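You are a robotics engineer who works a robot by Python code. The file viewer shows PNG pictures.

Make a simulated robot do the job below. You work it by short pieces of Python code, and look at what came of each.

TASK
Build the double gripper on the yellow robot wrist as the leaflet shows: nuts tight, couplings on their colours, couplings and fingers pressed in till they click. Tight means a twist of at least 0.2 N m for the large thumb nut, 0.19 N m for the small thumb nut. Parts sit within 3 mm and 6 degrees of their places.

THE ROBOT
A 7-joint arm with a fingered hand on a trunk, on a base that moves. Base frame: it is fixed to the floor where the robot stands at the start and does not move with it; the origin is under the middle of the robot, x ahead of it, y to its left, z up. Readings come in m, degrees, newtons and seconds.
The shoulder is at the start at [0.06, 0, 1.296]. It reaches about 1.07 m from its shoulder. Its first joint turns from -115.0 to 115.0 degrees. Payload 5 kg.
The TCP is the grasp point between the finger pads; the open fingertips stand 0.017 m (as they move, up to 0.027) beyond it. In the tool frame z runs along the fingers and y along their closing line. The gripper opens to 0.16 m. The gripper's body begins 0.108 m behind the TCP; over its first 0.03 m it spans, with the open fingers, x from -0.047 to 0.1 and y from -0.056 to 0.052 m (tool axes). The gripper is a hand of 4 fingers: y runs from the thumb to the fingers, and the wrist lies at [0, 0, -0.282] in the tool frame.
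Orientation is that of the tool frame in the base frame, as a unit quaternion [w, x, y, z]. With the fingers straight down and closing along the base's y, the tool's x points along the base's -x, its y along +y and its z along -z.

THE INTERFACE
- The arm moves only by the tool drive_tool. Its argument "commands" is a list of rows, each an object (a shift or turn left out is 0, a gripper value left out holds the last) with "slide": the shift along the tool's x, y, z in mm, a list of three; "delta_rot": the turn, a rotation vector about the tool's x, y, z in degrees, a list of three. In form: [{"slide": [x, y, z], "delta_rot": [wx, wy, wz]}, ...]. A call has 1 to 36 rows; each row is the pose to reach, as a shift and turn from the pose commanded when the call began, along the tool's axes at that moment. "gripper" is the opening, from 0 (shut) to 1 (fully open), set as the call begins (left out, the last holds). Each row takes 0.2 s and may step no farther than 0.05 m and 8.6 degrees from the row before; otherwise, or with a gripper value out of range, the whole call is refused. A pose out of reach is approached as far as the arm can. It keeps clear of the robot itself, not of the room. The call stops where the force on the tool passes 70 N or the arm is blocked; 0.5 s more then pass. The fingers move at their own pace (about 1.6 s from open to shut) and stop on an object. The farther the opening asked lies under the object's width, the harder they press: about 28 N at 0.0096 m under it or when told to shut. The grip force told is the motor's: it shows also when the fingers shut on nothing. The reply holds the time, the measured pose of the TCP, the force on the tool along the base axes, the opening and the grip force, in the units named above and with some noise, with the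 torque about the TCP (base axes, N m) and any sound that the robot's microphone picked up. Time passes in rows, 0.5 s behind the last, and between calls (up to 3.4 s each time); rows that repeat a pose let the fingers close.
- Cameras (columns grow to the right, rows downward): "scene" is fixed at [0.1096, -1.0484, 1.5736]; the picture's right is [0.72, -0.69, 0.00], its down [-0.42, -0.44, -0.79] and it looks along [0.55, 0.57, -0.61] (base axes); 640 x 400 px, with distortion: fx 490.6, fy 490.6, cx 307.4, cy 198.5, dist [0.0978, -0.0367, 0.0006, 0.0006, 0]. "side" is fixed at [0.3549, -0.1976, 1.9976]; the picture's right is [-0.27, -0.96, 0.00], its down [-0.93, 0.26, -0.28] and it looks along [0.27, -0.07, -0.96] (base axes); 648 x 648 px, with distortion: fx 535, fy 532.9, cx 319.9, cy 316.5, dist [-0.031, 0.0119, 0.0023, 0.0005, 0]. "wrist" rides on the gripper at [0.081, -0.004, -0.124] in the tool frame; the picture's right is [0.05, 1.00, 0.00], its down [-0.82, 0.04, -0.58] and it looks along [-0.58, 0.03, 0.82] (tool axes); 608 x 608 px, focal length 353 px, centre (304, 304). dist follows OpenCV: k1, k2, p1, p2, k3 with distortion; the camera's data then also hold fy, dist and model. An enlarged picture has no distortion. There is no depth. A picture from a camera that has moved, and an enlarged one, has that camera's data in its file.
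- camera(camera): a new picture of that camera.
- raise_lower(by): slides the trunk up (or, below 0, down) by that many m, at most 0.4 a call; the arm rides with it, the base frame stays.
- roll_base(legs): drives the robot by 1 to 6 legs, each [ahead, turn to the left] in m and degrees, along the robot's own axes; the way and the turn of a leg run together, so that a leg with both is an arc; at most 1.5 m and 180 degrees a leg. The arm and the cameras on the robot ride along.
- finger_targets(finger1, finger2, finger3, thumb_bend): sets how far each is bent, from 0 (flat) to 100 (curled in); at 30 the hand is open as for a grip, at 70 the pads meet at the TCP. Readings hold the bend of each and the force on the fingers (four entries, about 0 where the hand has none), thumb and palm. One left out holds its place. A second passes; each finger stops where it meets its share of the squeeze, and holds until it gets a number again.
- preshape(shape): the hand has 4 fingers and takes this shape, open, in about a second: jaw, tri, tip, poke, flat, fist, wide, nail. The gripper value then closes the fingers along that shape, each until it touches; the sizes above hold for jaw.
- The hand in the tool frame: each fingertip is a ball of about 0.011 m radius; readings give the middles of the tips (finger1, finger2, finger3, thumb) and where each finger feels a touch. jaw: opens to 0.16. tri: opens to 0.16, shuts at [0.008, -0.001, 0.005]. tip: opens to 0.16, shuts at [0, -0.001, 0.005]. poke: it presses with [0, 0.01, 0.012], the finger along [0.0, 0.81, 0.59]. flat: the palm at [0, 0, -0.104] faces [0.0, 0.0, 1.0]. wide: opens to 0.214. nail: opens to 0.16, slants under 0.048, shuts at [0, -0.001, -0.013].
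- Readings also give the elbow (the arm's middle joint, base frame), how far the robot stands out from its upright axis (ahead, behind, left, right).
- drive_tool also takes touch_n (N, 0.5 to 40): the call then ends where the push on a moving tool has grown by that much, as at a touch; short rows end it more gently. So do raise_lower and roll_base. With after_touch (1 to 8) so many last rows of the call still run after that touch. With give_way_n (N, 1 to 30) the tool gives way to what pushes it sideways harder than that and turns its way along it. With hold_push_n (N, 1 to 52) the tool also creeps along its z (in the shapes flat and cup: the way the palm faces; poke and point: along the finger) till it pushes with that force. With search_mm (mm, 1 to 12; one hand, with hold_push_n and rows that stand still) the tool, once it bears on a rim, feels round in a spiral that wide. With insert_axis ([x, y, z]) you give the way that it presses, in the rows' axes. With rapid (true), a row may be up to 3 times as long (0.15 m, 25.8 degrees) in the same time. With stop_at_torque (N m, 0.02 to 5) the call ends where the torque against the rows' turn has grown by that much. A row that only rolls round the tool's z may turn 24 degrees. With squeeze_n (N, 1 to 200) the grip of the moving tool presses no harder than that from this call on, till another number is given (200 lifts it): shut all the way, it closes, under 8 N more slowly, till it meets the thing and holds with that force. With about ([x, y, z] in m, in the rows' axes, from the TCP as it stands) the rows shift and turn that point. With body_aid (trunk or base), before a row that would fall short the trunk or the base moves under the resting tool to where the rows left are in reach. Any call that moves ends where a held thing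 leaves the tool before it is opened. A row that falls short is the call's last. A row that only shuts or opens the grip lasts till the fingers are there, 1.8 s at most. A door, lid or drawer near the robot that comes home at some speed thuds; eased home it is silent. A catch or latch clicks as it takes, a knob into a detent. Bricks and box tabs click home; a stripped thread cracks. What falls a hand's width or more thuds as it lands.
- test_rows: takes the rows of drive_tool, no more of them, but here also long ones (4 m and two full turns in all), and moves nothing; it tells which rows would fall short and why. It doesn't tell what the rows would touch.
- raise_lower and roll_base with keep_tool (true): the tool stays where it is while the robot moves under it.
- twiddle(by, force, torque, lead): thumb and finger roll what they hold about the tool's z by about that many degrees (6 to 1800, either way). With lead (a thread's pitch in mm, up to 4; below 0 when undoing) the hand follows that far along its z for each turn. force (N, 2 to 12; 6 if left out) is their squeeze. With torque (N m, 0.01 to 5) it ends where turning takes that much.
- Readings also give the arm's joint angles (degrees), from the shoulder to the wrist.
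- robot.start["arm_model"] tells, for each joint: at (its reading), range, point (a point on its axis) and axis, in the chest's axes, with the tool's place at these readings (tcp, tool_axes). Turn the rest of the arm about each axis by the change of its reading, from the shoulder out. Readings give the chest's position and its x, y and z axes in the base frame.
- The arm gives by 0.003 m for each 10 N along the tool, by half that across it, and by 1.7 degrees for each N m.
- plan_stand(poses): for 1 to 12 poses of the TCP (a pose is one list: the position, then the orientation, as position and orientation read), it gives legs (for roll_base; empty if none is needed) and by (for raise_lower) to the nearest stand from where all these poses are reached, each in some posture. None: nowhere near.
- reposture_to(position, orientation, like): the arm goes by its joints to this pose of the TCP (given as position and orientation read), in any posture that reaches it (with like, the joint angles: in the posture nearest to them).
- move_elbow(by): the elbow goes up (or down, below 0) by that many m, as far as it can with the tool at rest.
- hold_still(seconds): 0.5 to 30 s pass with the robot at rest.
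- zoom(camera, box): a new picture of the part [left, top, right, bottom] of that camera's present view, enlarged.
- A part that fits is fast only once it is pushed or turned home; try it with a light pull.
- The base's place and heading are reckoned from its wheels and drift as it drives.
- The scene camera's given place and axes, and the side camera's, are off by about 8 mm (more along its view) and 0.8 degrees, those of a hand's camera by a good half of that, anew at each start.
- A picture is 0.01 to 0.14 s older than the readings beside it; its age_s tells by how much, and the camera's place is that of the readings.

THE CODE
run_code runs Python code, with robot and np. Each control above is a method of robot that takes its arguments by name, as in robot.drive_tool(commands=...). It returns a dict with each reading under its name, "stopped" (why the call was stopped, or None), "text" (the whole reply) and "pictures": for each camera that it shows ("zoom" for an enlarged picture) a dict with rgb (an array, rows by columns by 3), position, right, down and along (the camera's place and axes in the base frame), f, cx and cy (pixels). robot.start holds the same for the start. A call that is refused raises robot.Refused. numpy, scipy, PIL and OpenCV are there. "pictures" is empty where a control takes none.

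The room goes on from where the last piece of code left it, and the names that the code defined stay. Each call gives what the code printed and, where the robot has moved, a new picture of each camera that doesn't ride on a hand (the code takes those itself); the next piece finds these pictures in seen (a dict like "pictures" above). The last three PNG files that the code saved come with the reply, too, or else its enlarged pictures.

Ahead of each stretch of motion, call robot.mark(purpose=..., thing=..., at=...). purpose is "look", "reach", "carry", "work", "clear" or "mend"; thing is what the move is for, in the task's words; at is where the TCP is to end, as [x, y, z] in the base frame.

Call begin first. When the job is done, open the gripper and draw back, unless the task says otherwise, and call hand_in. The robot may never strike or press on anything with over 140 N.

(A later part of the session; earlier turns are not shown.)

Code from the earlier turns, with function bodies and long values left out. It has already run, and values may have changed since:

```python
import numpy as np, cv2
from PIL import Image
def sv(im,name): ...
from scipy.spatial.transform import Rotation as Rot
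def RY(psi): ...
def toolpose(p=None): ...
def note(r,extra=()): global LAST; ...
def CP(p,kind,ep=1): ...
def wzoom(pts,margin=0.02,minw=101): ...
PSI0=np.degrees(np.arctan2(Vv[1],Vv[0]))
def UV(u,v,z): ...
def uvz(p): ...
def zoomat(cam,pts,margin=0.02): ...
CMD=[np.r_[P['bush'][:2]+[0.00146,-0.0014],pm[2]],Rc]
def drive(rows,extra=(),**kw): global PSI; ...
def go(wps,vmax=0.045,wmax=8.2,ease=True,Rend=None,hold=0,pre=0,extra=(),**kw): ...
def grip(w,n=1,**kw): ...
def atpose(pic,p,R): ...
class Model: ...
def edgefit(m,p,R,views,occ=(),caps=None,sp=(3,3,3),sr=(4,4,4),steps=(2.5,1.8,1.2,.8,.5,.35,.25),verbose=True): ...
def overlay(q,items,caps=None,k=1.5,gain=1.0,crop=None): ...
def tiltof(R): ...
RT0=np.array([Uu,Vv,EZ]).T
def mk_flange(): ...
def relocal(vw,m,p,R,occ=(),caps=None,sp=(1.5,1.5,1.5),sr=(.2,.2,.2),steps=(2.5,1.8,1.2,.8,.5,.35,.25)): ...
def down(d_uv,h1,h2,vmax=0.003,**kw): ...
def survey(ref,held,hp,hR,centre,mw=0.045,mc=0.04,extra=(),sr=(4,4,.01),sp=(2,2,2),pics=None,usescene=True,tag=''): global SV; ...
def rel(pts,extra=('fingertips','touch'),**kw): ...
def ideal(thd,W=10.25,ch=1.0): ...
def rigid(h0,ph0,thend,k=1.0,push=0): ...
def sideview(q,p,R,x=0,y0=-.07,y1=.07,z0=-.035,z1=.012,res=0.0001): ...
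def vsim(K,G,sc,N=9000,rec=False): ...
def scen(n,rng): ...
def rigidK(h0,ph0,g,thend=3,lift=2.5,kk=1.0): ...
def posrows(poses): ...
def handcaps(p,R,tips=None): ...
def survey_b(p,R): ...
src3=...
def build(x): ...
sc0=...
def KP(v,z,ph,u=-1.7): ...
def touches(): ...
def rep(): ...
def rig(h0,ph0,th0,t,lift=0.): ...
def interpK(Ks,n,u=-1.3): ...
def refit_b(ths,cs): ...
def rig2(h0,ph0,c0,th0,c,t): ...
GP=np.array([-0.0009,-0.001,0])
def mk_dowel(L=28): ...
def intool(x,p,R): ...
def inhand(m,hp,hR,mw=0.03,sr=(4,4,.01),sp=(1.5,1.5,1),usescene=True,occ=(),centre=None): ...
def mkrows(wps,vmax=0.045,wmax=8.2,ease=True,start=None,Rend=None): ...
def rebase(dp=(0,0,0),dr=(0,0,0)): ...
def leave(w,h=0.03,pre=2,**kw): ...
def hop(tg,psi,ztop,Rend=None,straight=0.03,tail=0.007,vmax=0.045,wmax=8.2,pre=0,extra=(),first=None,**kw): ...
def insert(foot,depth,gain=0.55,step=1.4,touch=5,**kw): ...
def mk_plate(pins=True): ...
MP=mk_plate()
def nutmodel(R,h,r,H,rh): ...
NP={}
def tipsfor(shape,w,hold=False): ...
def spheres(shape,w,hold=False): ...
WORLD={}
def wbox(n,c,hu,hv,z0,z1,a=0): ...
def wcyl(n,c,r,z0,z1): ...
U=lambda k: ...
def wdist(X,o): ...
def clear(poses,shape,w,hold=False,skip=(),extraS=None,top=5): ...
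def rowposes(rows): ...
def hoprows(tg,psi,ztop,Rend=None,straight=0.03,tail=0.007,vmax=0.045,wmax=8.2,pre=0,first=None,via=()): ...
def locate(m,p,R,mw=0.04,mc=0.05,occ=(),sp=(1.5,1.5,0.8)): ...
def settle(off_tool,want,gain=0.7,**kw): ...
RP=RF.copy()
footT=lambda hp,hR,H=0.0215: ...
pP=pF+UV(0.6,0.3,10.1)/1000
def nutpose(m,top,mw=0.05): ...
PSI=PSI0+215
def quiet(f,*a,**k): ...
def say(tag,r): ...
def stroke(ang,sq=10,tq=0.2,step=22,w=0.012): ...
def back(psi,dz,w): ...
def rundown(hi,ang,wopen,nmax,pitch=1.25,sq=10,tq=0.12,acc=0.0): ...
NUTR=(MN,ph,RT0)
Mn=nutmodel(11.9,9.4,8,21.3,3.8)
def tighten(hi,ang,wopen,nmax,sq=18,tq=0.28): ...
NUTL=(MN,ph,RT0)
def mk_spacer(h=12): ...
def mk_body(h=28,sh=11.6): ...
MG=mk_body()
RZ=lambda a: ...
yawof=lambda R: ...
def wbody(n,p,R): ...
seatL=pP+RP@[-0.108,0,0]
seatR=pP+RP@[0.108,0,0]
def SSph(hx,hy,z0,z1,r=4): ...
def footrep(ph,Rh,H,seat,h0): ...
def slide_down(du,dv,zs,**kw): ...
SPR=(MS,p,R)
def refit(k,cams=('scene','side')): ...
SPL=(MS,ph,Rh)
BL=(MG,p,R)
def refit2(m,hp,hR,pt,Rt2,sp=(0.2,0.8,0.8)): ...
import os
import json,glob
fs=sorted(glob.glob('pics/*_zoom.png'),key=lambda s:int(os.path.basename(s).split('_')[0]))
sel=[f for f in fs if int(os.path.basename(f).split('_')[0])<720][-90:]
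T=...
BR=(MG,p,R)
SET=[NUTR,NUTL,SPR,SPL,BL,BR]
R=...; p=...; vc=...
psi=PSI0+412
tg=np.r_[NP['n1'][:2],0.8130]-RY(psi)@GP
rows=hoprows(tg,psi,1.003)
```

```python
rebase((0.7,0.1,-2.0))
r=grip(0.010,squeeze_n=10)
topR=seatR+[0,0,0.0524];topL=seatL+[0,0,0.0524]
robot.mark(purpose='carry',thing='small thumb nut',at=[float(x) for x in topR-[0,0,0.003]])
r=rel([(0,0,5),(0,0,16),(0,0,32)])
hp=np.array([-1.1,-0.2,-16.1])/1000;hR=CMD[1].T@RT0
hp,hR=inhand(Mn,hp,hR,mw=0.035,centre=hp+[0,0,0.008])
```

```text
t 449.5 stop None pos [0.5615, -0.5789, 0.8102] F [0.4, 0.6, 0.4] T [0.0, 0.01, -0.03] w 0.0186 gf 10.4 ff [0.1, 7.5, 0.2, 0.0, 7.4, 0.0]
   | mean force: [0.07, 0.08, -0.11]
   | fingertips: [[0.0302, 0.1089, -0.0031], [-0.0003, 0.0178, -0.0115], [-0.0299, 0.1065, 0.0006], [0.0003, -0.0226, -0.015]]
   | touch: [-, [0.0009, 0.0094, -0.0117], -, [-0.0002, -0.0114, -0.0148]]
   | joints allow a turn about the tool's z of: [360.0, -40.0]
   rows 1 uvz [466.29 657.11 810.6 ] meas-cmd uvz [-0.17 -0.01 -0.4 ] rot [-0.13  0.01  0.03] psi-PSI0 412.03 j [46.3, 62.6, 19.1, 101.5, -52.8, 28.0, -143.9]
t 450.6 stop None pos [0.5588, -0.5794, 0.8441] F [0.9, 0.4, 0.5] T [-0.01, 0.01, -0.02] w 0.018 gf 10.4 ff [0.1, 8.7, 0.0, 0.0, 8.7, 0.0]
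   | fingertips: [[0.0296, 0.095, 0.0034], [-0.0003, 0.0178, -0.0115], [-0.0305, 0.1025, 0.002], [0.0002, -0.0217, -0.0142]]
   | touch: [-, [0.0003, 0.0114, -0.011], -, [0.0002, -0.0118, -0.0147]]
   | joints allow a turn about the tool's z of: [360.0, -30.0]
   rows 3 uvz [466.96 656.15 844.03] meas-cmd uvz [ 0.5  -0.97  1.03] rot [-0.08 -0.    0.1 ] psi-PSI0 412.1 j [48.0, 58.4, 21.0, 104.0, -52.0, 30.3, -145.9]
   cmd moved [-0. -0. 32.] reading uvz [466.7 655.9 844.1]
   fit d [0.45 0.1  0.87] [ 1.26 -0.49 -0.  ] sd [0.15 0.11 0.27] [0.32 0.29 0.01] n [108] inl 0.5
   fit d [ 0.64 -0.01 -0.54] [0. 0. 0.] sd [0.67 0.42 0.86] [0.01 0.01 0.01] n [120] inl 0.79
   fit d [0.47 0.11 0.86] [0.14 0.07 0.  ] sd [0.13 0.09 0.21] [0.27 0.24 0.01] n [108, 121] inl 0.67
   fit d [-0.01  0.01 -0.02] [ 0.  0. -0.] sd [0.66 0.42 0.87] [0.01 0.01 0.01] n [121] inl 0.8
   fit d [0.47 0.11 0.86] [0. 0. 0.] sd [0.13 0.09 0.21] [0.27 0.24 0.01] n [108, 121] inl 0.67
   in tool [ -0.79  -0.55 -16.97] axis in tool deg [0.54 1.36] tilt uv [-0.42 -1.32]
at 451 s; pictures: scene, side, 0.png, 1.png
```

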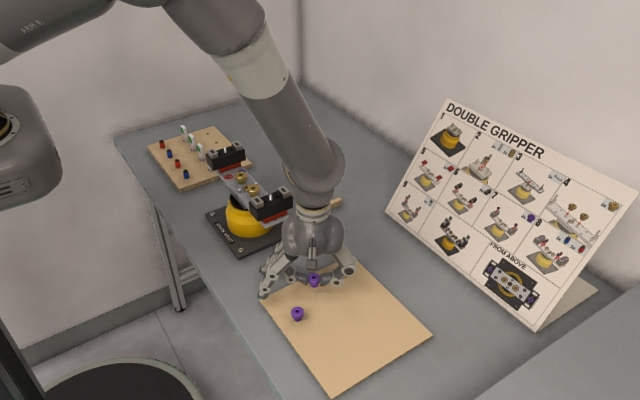

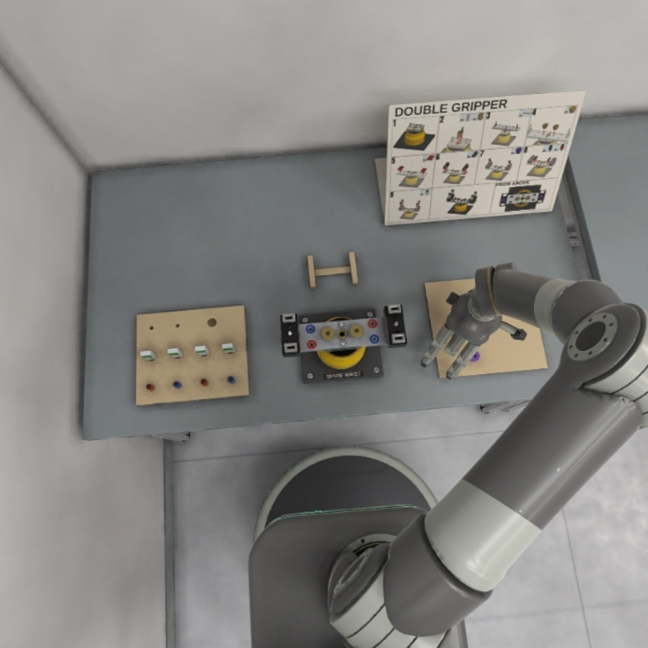

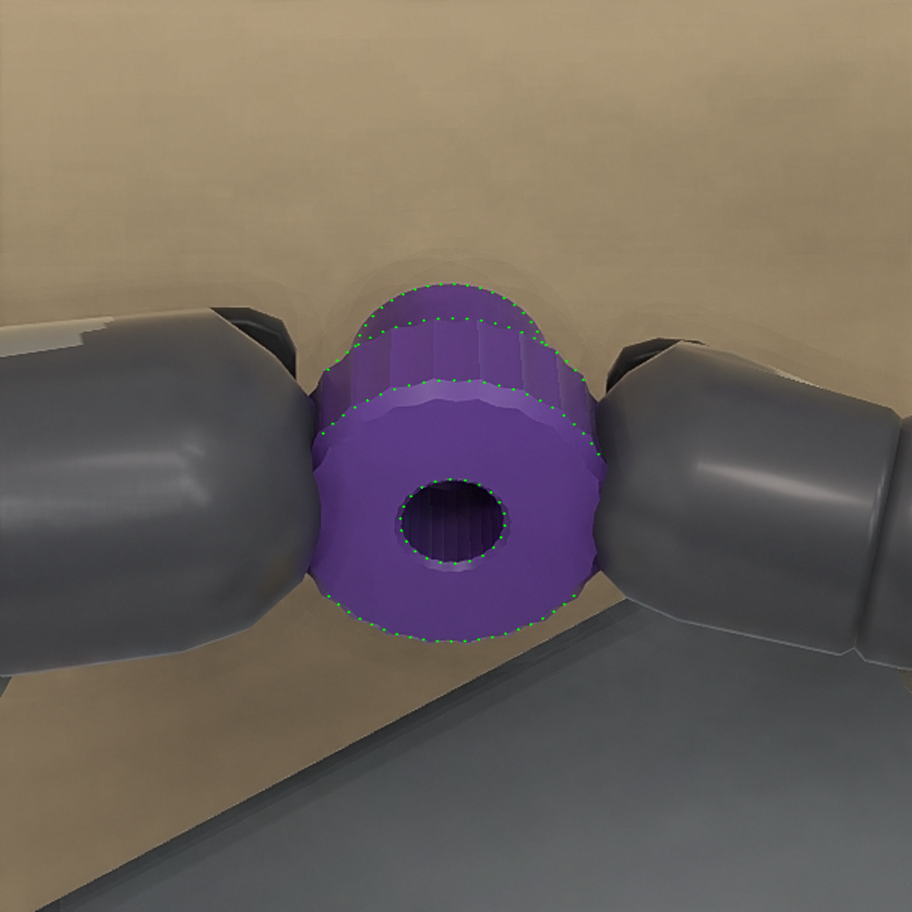

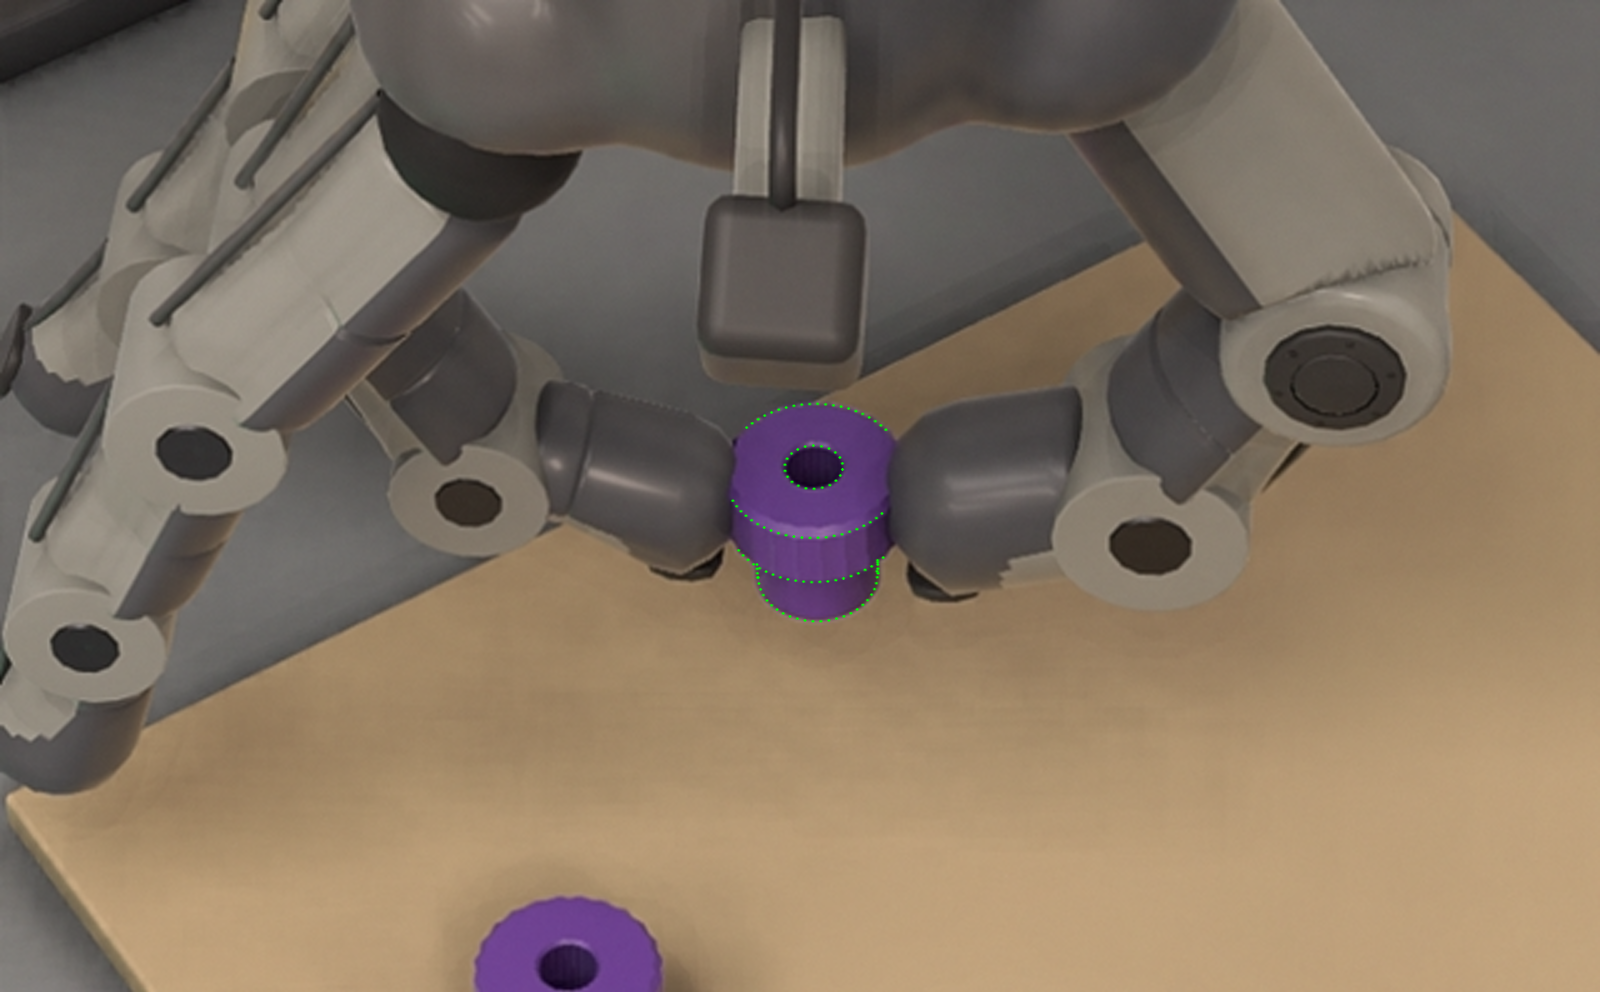

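```python
hp=np.array([-0.9,-0.5,-16.6])/1000
psi=PSI0+388
tg=topR+[0,0,0.0035]-RY(psi)@footT(hp,hR,0.0203)
WORLD.pop('n1')
rows=hoprows(tg,psi,1.01)
NS2=np.array([[0,0,-11,12],[0,0,-4,8]],float)
cl=clear(rowposes(rows)[3:],'nail',0.022,True,extraS=NS2);print(len(rows),cl)
if cl[0][1][0]>2:
    r=drive(rows,('fingertips','touch'))
    pt,Rt2,ph,Rh=survey(BR,Mn,hp,hR,topR+[0,0,0.003],mw=0.05,mc=0.05,extra=[(MP,pP,RP)]+SET[:4])
    ft=footrep(ph,Rh,0.0203,seatR,52.4)
```

```text
13 [('endstud+1', (3.3, 'held', 36)), ('bRsF', (12.2, 'th0', 36)), ('bRsN', (12.2, 'f20', 36)), ('bR', (16.3, 'held', 36)), ('nutR', (24.9, 'f30', 36))]
t 453.4 stop None pos [0.588, -0.4238, 0.9695] F [0.5, 0.0, -1.2] T [-0.01, -0.02, -0.01] w 0.0176 gf 10.0 ff [0.0, 8.6, 0.1, 0.0, 8.5, 0.0]
   | fingertips: [[0.0302, 0.0939, 0.0045], [-0.0003, 0.0178, -0.0115], [-0.0305, 0.1025, 0.002], [0.0007, -0.0216, -0.0152]]
   | touch: [-, [-0.0004, 0.0099, -0.0116], -, [0.0003, -0.012, -0.0139]]
   | joints allow a turn about the tool's z of: [360.0, -70.0]
   rows 13 uvz [308.83 653.26 969.9 ] meas-cmd uvz [ 1.45 -1.64  0.09] rot [-0.05 -0.07  0.18] psi-PSI0 388.18 j [35.1, 37.5, 25.2, 120.6, -41.4, 33.4, -112.4]
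   fit d [-0.24  0.34  0.26] [0.05 0.06 0.02] sd [0.04 0.04 0.13] [0.09 0.09 0.06] n [348] inl 0.76
   tool - cmd [ 0.72  0.2  -0.01] - reading [-0.29 -0.85  0.29] rot [-0.1  -0.12  0.16]
   fit d [-0.25  0.36 -0.19] [-0.17  0.13  0.  ] sd [0.1  0.07 0.14] [0.33 0.33 0.01] n [107, 116] inl 0.67
   in tool [ -1.32  -0.63 -16.42] tilt uv [-0.88 -0.91] yaw -23.84
foot [0.57 0.59 3.3 ] tilt [-0.88 -0.91] yaw -23.82
at 453 s; pictures: scene, side, 0.png, 1.png
```

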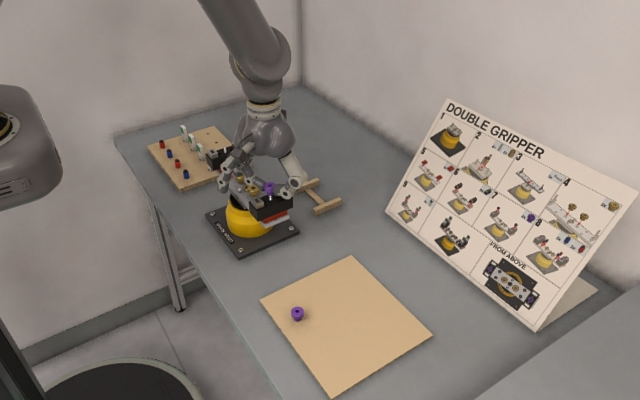

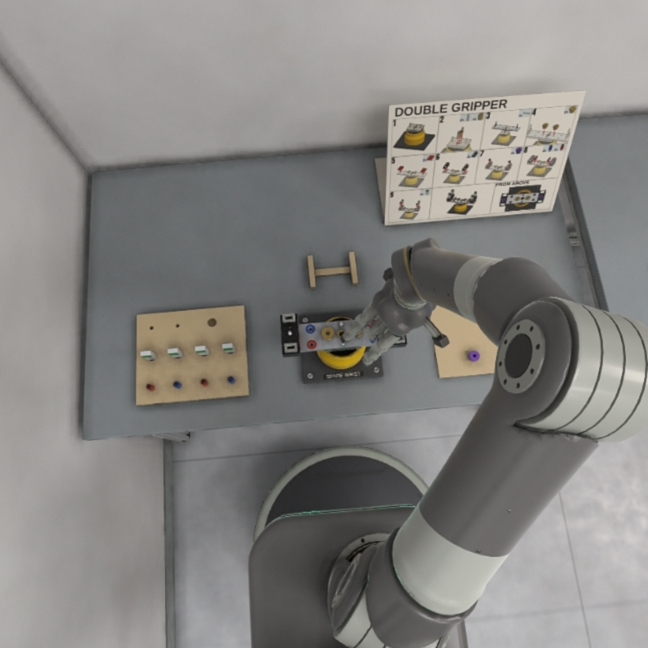

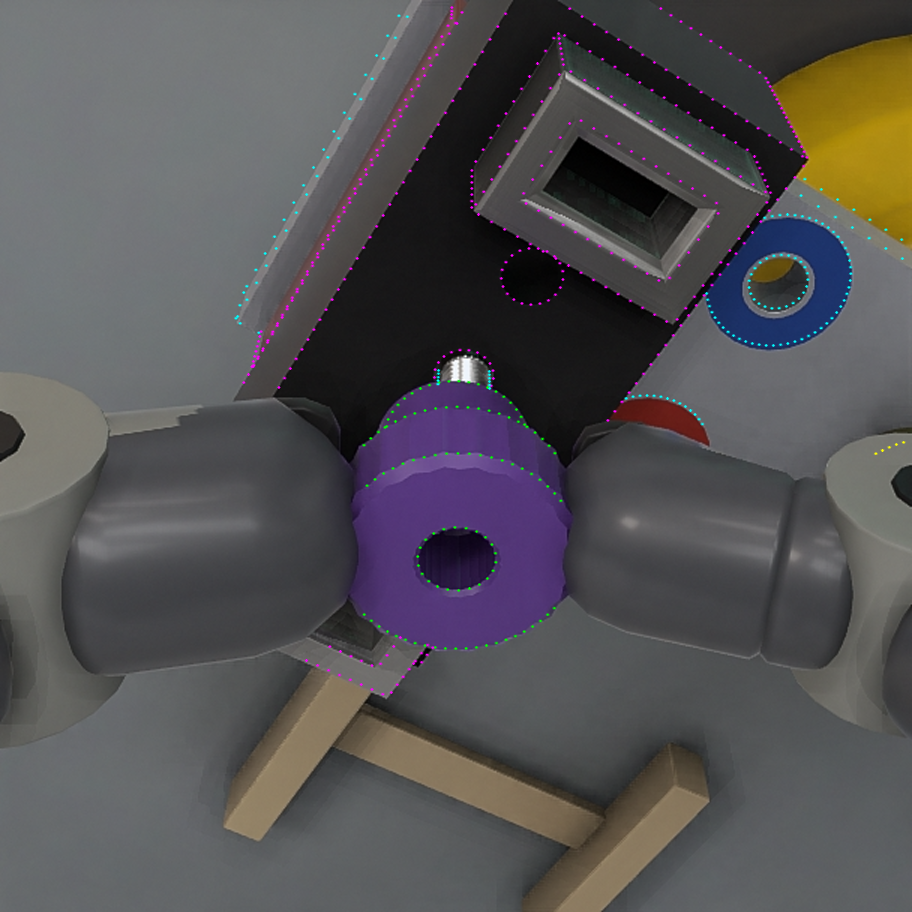

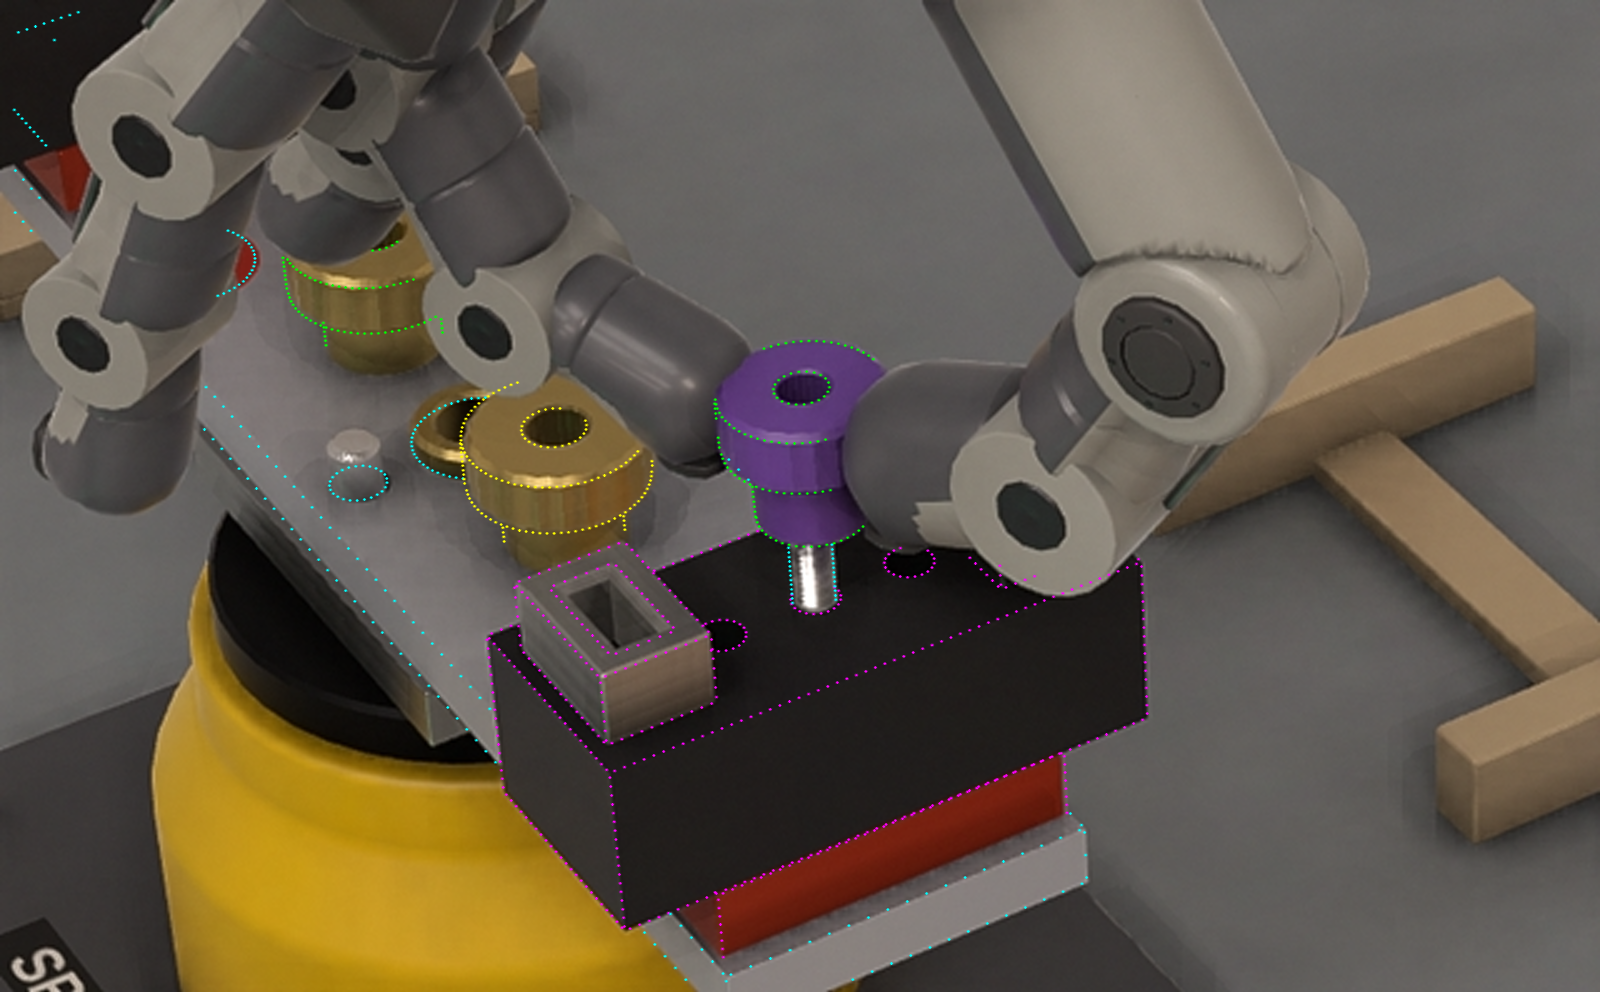

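```python
r=insert((0.4,0.35,3.3),10,gain=0.7,step=1.4,touch=4)
def nutpose2(m,top,B,mw=0.05):
    pt=np.array(LAST['position'])+[0,0,0.0006];z=wzoom([top],mw);zc=zoomat('scene',[top],0.05);Rt=toolpose(z)[1]
    vw=atpose(z,pt,Rt);vc=CP(zc,'scene');caps=handcaps(pt,Rt);it=[(m,top,RT0)]
    vw2,f,D=relocal(vw,*B,it,caps);pt2=f(pt);Rt2=D@Rt
    p,R=edgefit(m,top,RT0,[vw2,vc],[B],caps,sp=(1,1,3),sr=(1,1,.01))
    al=[(m,p,R),B]
    sv(overlay(vw2,al,caps),'0.png');sv(overlay(vc,al,caps,k=2.5),'1.png')
    print('   nut top rel body top',(uvz(p-B[1])*1000).round(2),'tilt',tiltof(R),'in tool',intool(p,pt2,Rt2),'tcp z',round(pt2[2]*1000,2),'tool-cmd',(uvz(pt2-CMD[0])*1000).round(2),'rot',uvz(np.degrees(Rot.from_matrix(Rt2@CMD[1].T).as_rotvec())).round(2))
    return p,R
ph,Rh=nutpose2(Mn,np.r_[seatR[:2],LAST['position'][2]+0.017],BR)
```

```text
t 456.0 stop None pos [0.5866, -0.4208, 0.957] F [0.3, 0.4, 3.0] T [-0.01, 0.0, 0.02] w 0.0175 gf 9.8 ff [0.1, 9.0, 0.0, 0.0, 9.0, 0.0]
   | fingertips: [[0.0302, 0.0939, 0.0045], [-0.0003, 0.0178, -0.0115], [-0.0304, 0.1027, 0.0018], [0.0003, -0.0228, -0.0132]]
   | touch: [-, [0.0003, 0.0097, -0.0126], -, [-0.0004, -0.0131, -0.0149]]
   | joints allow a turn about the tool's z of: [360.0, -80.0]
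   rows 11 uvz [308.18 656.   958.03] meas-cmd uvz [1.09 1.35 1.52] rot [ 0.02 -0.13  0.18] psi-PSI0 388.18 j [33.9, 38.9, 24.0, 120.5, -42.2, 31.7, -110.8]
   cmd moved [ -0.28  -0.24 -13.3 ] reading uvz [305.7 654.  957. ]
   fit d [-1.06 -0.82  0.08] [0.12 0.04 0.05] sd [0.04 0.04 0.11] [0.08 0.09 0.06] n [372] inl 0.74
   fit d [-0.49  0.25  0.3 ] [0.2  0.81 0.  ] sd [0.09 0.09 0.15] [0.25 0.35 0.01] n [112, 120] inl 0.68
   nut top rel body top [-0.24 -0.15 24.79] tilt [ 0.81 -0.2 ] in tool [ -1.24  -1.28 -16.77] tcp z 957.53 tool-cmd [-0.34  0.2   1.02] rot [-0.1  -0.17  0.13]
at 456 s; pictures: scene, side, 0.png, 1.png
```

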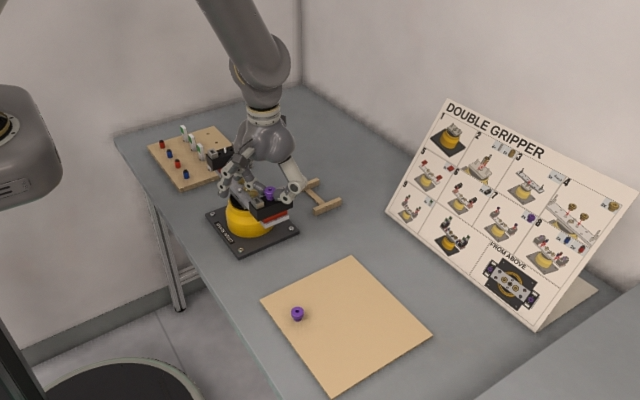

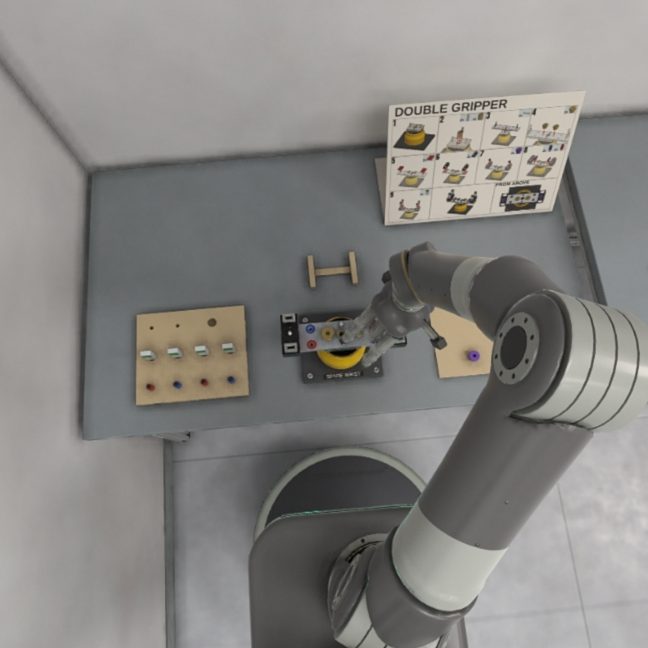

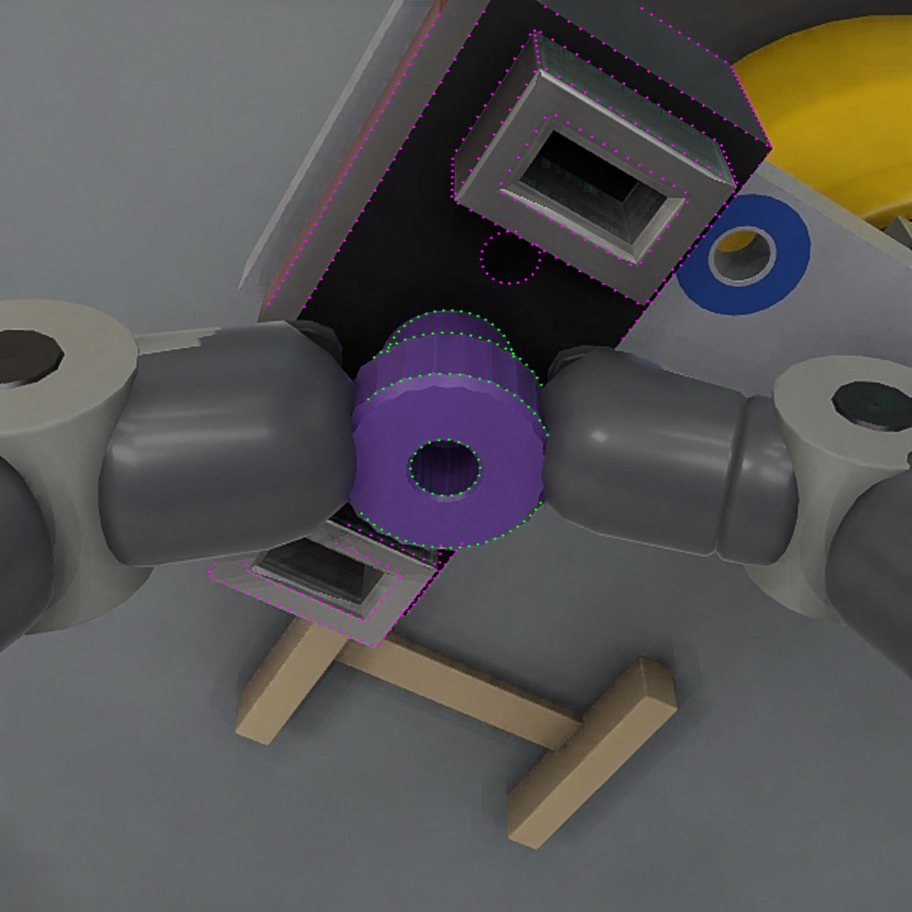

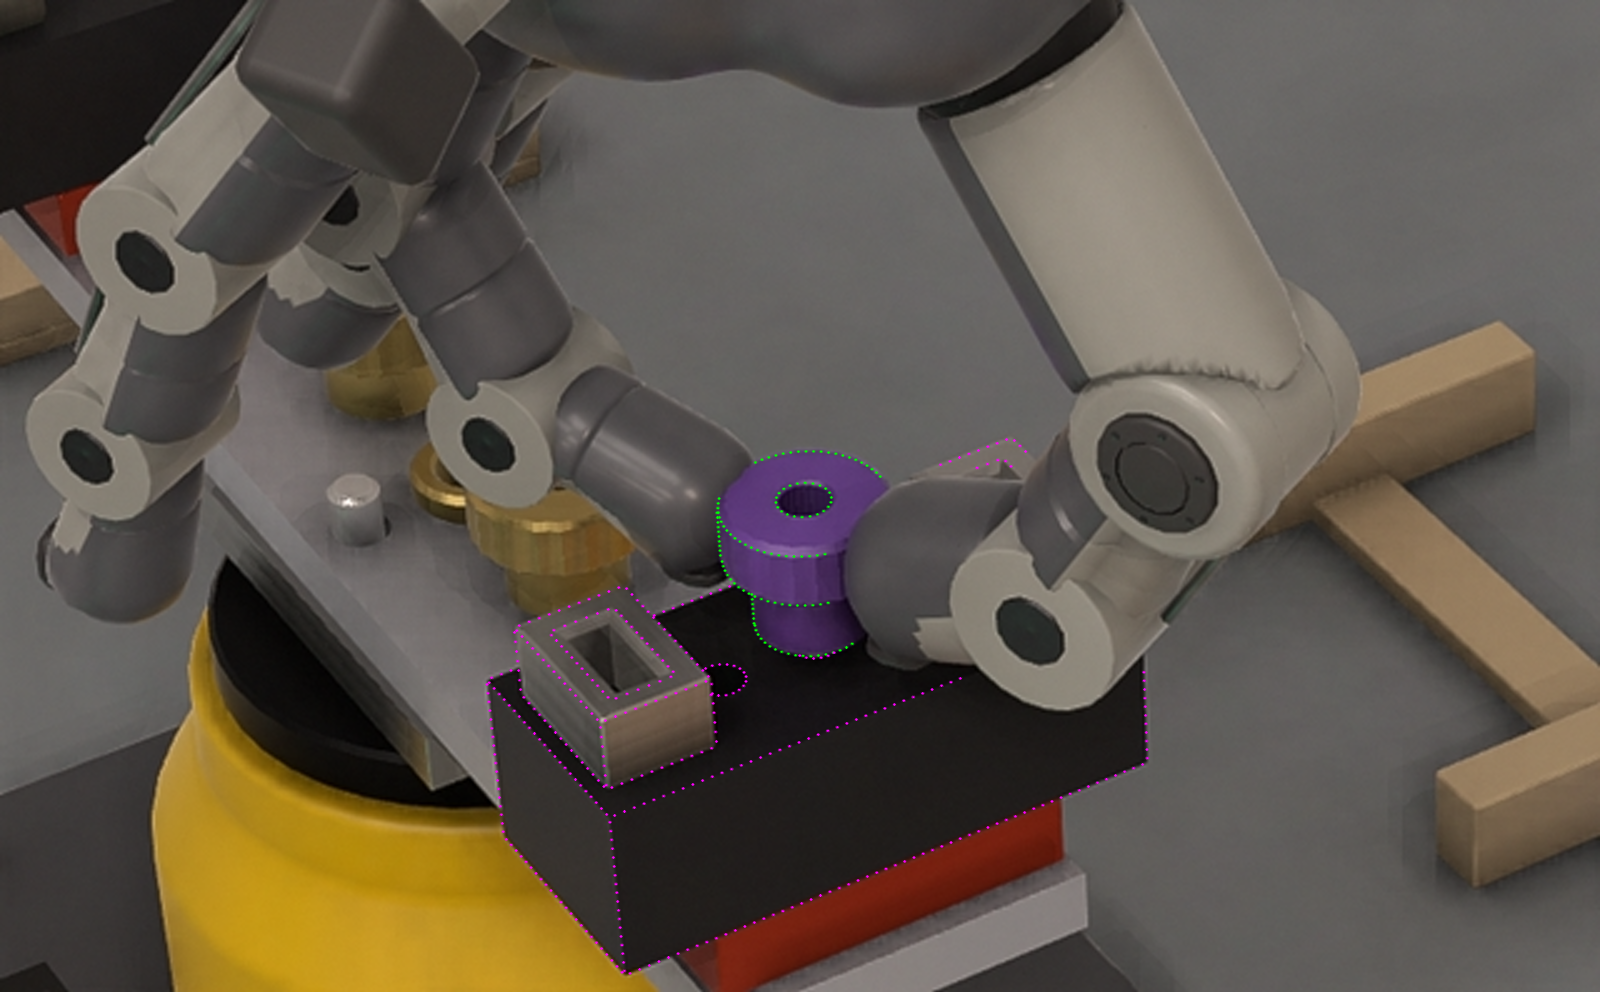

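```python
import inspect
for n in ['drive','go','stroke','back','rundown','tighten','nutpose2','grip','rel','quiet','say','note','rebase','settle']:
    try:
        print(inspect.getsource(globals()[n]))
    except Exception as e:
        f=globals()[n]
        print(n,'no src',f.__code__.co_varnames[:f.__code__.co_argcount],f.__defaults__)
print(CMD,PSI,PSI0)
```

```text
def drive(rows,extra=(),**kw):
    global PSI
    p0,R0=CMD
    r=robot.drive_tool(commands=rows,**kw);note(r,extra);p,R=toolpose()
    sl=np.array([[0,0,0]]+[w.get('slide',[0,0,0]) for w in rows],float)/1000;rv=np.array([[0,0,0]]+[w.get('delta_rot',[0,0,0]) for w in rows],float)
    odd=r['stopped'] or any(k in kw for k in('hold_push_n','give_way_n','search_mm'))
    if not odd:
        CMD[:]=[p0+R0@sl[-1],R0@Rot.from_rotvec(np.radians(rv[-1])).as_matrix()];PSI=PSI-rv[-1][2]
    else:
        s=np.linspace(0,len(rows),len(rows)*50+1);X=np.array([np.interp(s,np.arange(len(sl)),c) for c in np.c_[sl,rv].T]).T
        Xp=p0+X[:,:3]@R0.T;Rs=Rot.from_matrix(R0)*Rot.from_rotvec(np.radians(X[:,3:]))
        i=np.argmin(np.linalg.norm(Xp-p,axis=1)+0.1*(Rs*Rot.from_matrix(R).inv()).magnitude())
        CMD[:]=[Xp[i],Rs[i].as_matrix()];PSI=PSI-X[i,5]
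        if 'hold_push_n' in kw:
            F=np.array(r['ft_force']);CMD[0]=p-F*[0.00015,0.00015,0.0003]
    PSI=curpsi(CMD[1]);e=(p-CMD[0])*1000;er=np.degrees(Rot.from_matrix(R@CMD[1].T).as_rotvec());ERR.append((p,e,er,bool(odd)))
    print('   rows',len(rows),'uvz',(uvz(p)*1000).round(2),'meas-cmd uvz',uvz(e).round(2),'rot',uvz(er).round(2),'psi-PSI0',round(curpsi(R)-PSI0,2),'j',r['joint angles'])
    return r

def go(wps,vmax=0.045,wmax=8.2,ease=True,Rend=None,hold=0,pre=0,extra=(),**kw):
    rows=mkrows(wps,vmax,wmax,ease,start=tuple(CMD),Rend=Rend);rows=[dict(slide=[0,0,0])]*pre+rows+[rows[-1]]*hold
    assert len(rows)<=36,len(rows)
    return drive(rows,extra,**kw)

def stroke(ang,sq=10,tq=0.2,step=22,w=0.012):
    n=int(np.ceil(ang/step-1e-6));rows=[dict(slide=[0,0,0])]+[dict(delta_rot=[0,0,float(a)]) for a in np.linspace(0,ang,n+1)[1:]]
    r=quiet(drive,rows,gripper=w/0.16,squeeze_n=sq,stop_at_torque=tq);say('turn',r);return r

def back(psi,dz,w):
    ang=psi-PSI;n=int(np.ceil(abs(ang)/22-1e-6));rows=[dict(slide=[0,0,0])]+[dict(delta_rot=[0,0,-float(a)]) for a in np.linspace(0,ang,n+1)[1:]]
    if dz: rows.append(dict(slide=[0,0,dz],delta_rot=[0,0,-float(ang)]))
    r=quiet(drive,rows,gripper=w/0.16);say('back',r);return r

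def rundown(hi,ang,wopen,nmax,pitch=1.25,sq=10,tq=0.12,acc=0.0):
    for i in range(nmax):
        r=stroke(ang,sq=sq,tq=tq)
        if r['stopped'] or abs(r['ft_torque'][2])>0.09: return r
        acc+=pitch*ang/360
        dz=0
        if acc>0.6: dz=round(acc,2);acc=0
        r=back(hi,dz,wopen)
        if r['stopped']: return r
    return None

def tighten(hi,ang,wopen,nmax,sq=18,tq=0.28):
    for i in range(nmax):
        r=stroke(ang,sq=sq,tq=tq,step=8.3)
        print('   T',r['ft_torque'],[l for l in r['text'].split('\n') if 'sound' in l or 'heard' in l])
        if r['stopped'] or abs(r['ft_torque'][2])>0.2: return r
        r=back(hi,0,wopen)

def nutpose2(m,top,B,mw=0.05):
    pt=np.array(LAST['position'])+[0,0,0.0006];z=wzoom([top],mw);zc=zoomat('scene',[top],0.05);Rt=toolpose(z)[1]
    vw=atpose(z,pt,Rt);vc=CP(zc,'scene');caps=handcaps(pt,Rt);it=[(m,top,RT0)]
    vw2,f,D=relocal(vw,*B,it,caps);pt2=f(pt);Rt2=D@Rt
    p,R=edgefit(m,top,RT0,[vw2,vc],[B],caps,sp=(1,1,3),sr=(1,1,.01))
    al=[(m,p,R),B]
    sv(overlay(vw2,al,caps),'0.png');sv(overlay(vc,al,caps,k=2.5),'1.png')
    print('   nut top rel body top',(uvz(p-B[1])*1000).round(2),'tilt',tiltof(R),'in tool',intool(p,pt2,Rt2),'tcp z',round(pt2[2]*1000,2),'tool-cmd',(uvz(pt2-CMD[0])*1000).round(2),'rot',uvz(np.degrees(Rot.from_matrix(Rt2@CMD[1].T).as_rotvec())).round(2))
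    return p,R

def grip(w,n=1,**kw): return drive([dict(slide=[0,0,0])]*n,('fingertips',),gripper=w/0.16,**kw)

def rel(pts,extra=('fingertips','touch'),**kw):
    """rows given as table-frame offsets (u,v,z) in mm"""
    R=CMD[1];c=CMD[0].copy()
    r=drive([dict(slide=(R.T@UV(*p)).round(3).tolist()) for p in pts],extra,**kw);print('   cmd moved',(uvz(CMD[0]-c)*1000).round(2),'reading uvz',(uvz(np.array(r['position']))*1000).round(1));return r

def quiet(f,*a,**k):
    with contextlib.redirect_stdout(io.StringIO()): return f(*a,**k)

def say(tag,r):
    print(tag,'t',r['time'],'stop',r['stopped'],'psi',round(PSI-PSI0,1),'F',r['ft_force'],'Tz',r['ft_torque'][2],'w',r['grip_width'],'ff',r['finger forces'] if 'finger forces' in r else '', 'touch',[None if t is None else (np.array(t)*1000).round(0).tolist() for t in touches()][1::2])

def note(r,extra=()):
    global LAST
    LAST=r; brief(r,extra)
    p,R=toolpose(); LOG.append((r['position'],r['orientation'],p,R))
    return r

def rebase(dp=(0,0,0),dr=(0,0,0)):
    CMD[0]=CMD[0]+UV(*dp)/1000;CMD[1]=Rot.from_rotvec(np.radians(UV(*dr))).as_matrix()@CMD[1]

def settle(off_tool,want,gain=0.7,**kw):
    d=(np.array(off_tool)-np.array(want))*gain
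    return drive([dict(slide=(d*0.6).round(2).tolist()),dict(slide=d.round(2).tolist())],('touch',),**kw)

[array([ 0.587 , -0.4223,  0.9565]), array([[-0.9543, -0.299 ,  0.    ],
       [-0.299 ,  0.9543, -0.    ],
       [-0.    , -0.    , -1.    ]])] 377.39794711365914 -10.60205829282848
at 456 s; pictures: none, as the robot has not moved
```

```python
p,R=nutpose2(Mn,np.array(BR[1])+UV(0,0,24.8)/1000+ (topR-BR[1])*[1,1,0],BR)
print(uvz(topR)*1000,uvz(BR[1])*1000,uvz(BL[1])*1000,uvz(topL)*1000)
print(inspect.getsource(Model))
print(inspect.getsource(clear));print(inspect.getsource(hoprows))
```

```text
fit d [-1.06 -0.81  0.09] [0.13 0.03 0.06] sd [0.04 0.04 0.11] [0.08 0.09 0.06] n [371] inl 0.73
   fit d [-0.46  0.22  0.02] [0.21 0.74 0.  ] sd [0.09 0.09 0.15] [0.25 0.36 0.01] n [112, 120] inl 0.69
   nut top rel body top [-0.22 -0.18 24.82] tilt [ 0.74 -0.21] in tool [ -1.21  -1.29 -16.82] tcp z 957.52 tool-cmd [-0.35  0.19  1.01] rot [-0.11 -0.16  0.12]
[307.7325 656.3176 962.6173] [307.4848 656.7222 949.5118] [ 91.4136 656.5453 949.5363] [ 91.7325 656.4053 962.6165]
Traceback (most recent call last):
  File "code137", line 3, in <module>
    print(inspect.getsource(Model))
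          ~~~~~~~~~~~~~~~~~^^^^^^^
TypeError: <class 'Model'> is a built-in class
at 456 s; pictures: 0.png, 1.png
```

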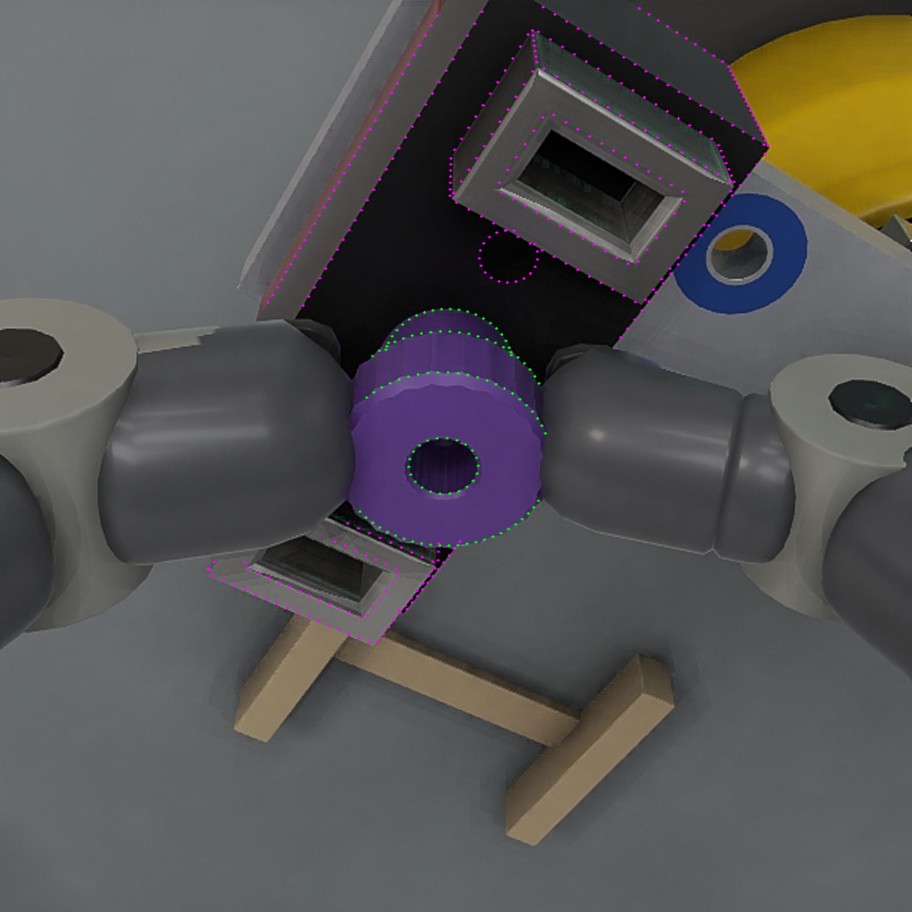

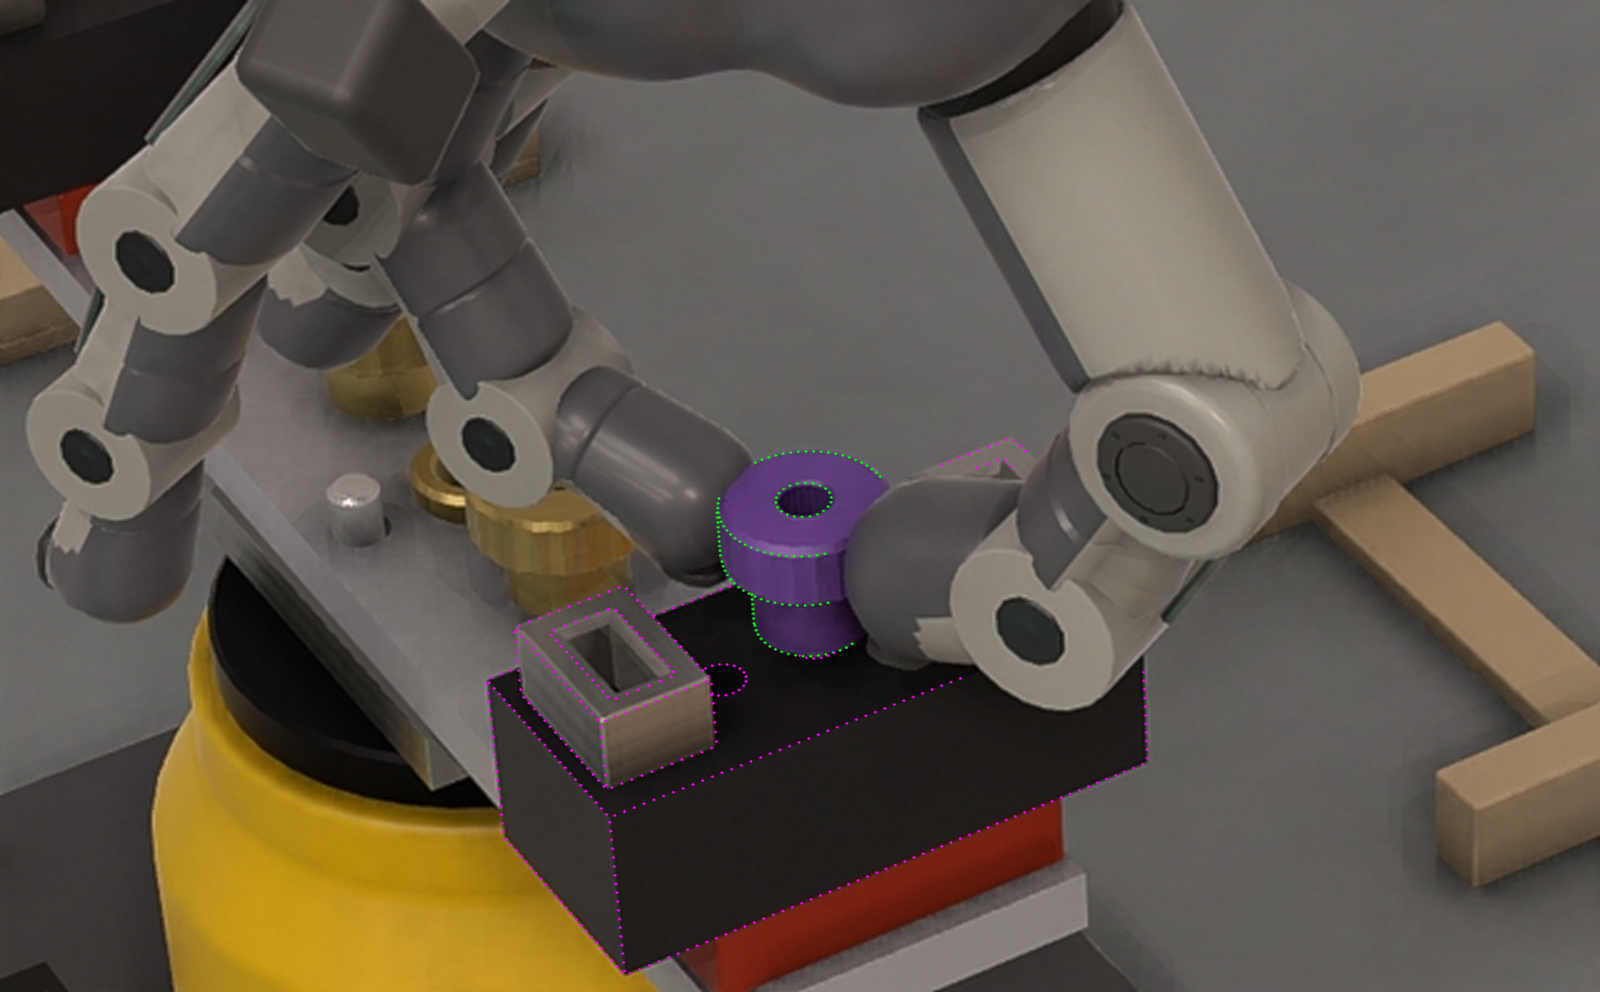

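```python
robot.mark(purpose='work',thing='small thumb nut',at=[float(x) for x in CMD[0]])
r=stroke(52,sq=10,tq=0.12,step=13,w=0.010)
print(r['text'])
p,R=nutpose2(Mn,p,BR)
```

```text
turn t 457.4 stop None psi 336.0 F [2.4, 3.1, 3.3] Tz 0.03 w 0.0177 ff [0.0, 10.8, 0.0, 0.0, 7.1, 0.0] touch [[-1.0, 10.0, -12.0], [1.0, -12.0, -15.0]]
time: 457.4
position: [0.5876, -0.4202, 0.956]
orientation: [-0.001, 0.296, 0.955, -0.001]
ft_force: [2.4, 3.1, 3.3]
ft_torque: [0.01, 0.0, 0.03]
grip_width: 0.0177
grip_force: 10.2
shape: nail
bend: [27.0, 72.0, 18.0, 56.0]
finger forces: [0.0, 10.8, 0.0, 0.0, 7.1, 0.0]
fingertips: [[0.0302, 0.0939, 0.0045], [-0.0003, 0.0178, -0.0115], [-0.0304, 0.1027, 0.0018], [0.0003, -0.0228, -0.0132]]
touch: [-, [-0.0008, 0.0096, -0.0117], -, [0.0008, -0.0122, -0.0146]]
joint angles: [24.7, 37.1, 13.3, 120.4, -26.8, 28.6, -70.2]
elbow: [0.3934, -0.3846, 1.5779]
joints allow a turn about the tool's z of: [340.0, -130.0]
trunk travel left (down, up): [-0.904, 0.086]
robot x, y, heading: [0.1171, -0.2239, -11.7]
stands out: [0.585, 0.302, 0.345, 0.345]
chest position: [0.1168, -0.2221, 1.294]
chest axes: [[0.9804, -0.1968, -0.0001], [0.1968, 0.9804, -0.0003], [0.0002, 0.0003, 1.0]]
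   fit d [-0.48 -0.66 -0.69] [ 0.    0.08 -0.04] sd [0.04 0.06 0.12] [0.09 0.09 0.05] n [372] inl 0.73
   fit d [-0.83 -0.87  1.38] [ 0.66 -0.25  0.  ] sd [0.09 0.2  0.31] [0.3  0.36 0.01] n [116] inl 0.56
   nut top rel body top [-1.05 -1.05 26.21] tilt [-0.25 -0.66] in tool [ -0.57  -0.99 -18.42] tcp z 957.29 tool-cmd [-1.7   0.89  0.78] rot [-0.03 -0.29  0.21]
at 457 s; pictures: scene, side, 0.png, 1.png
```

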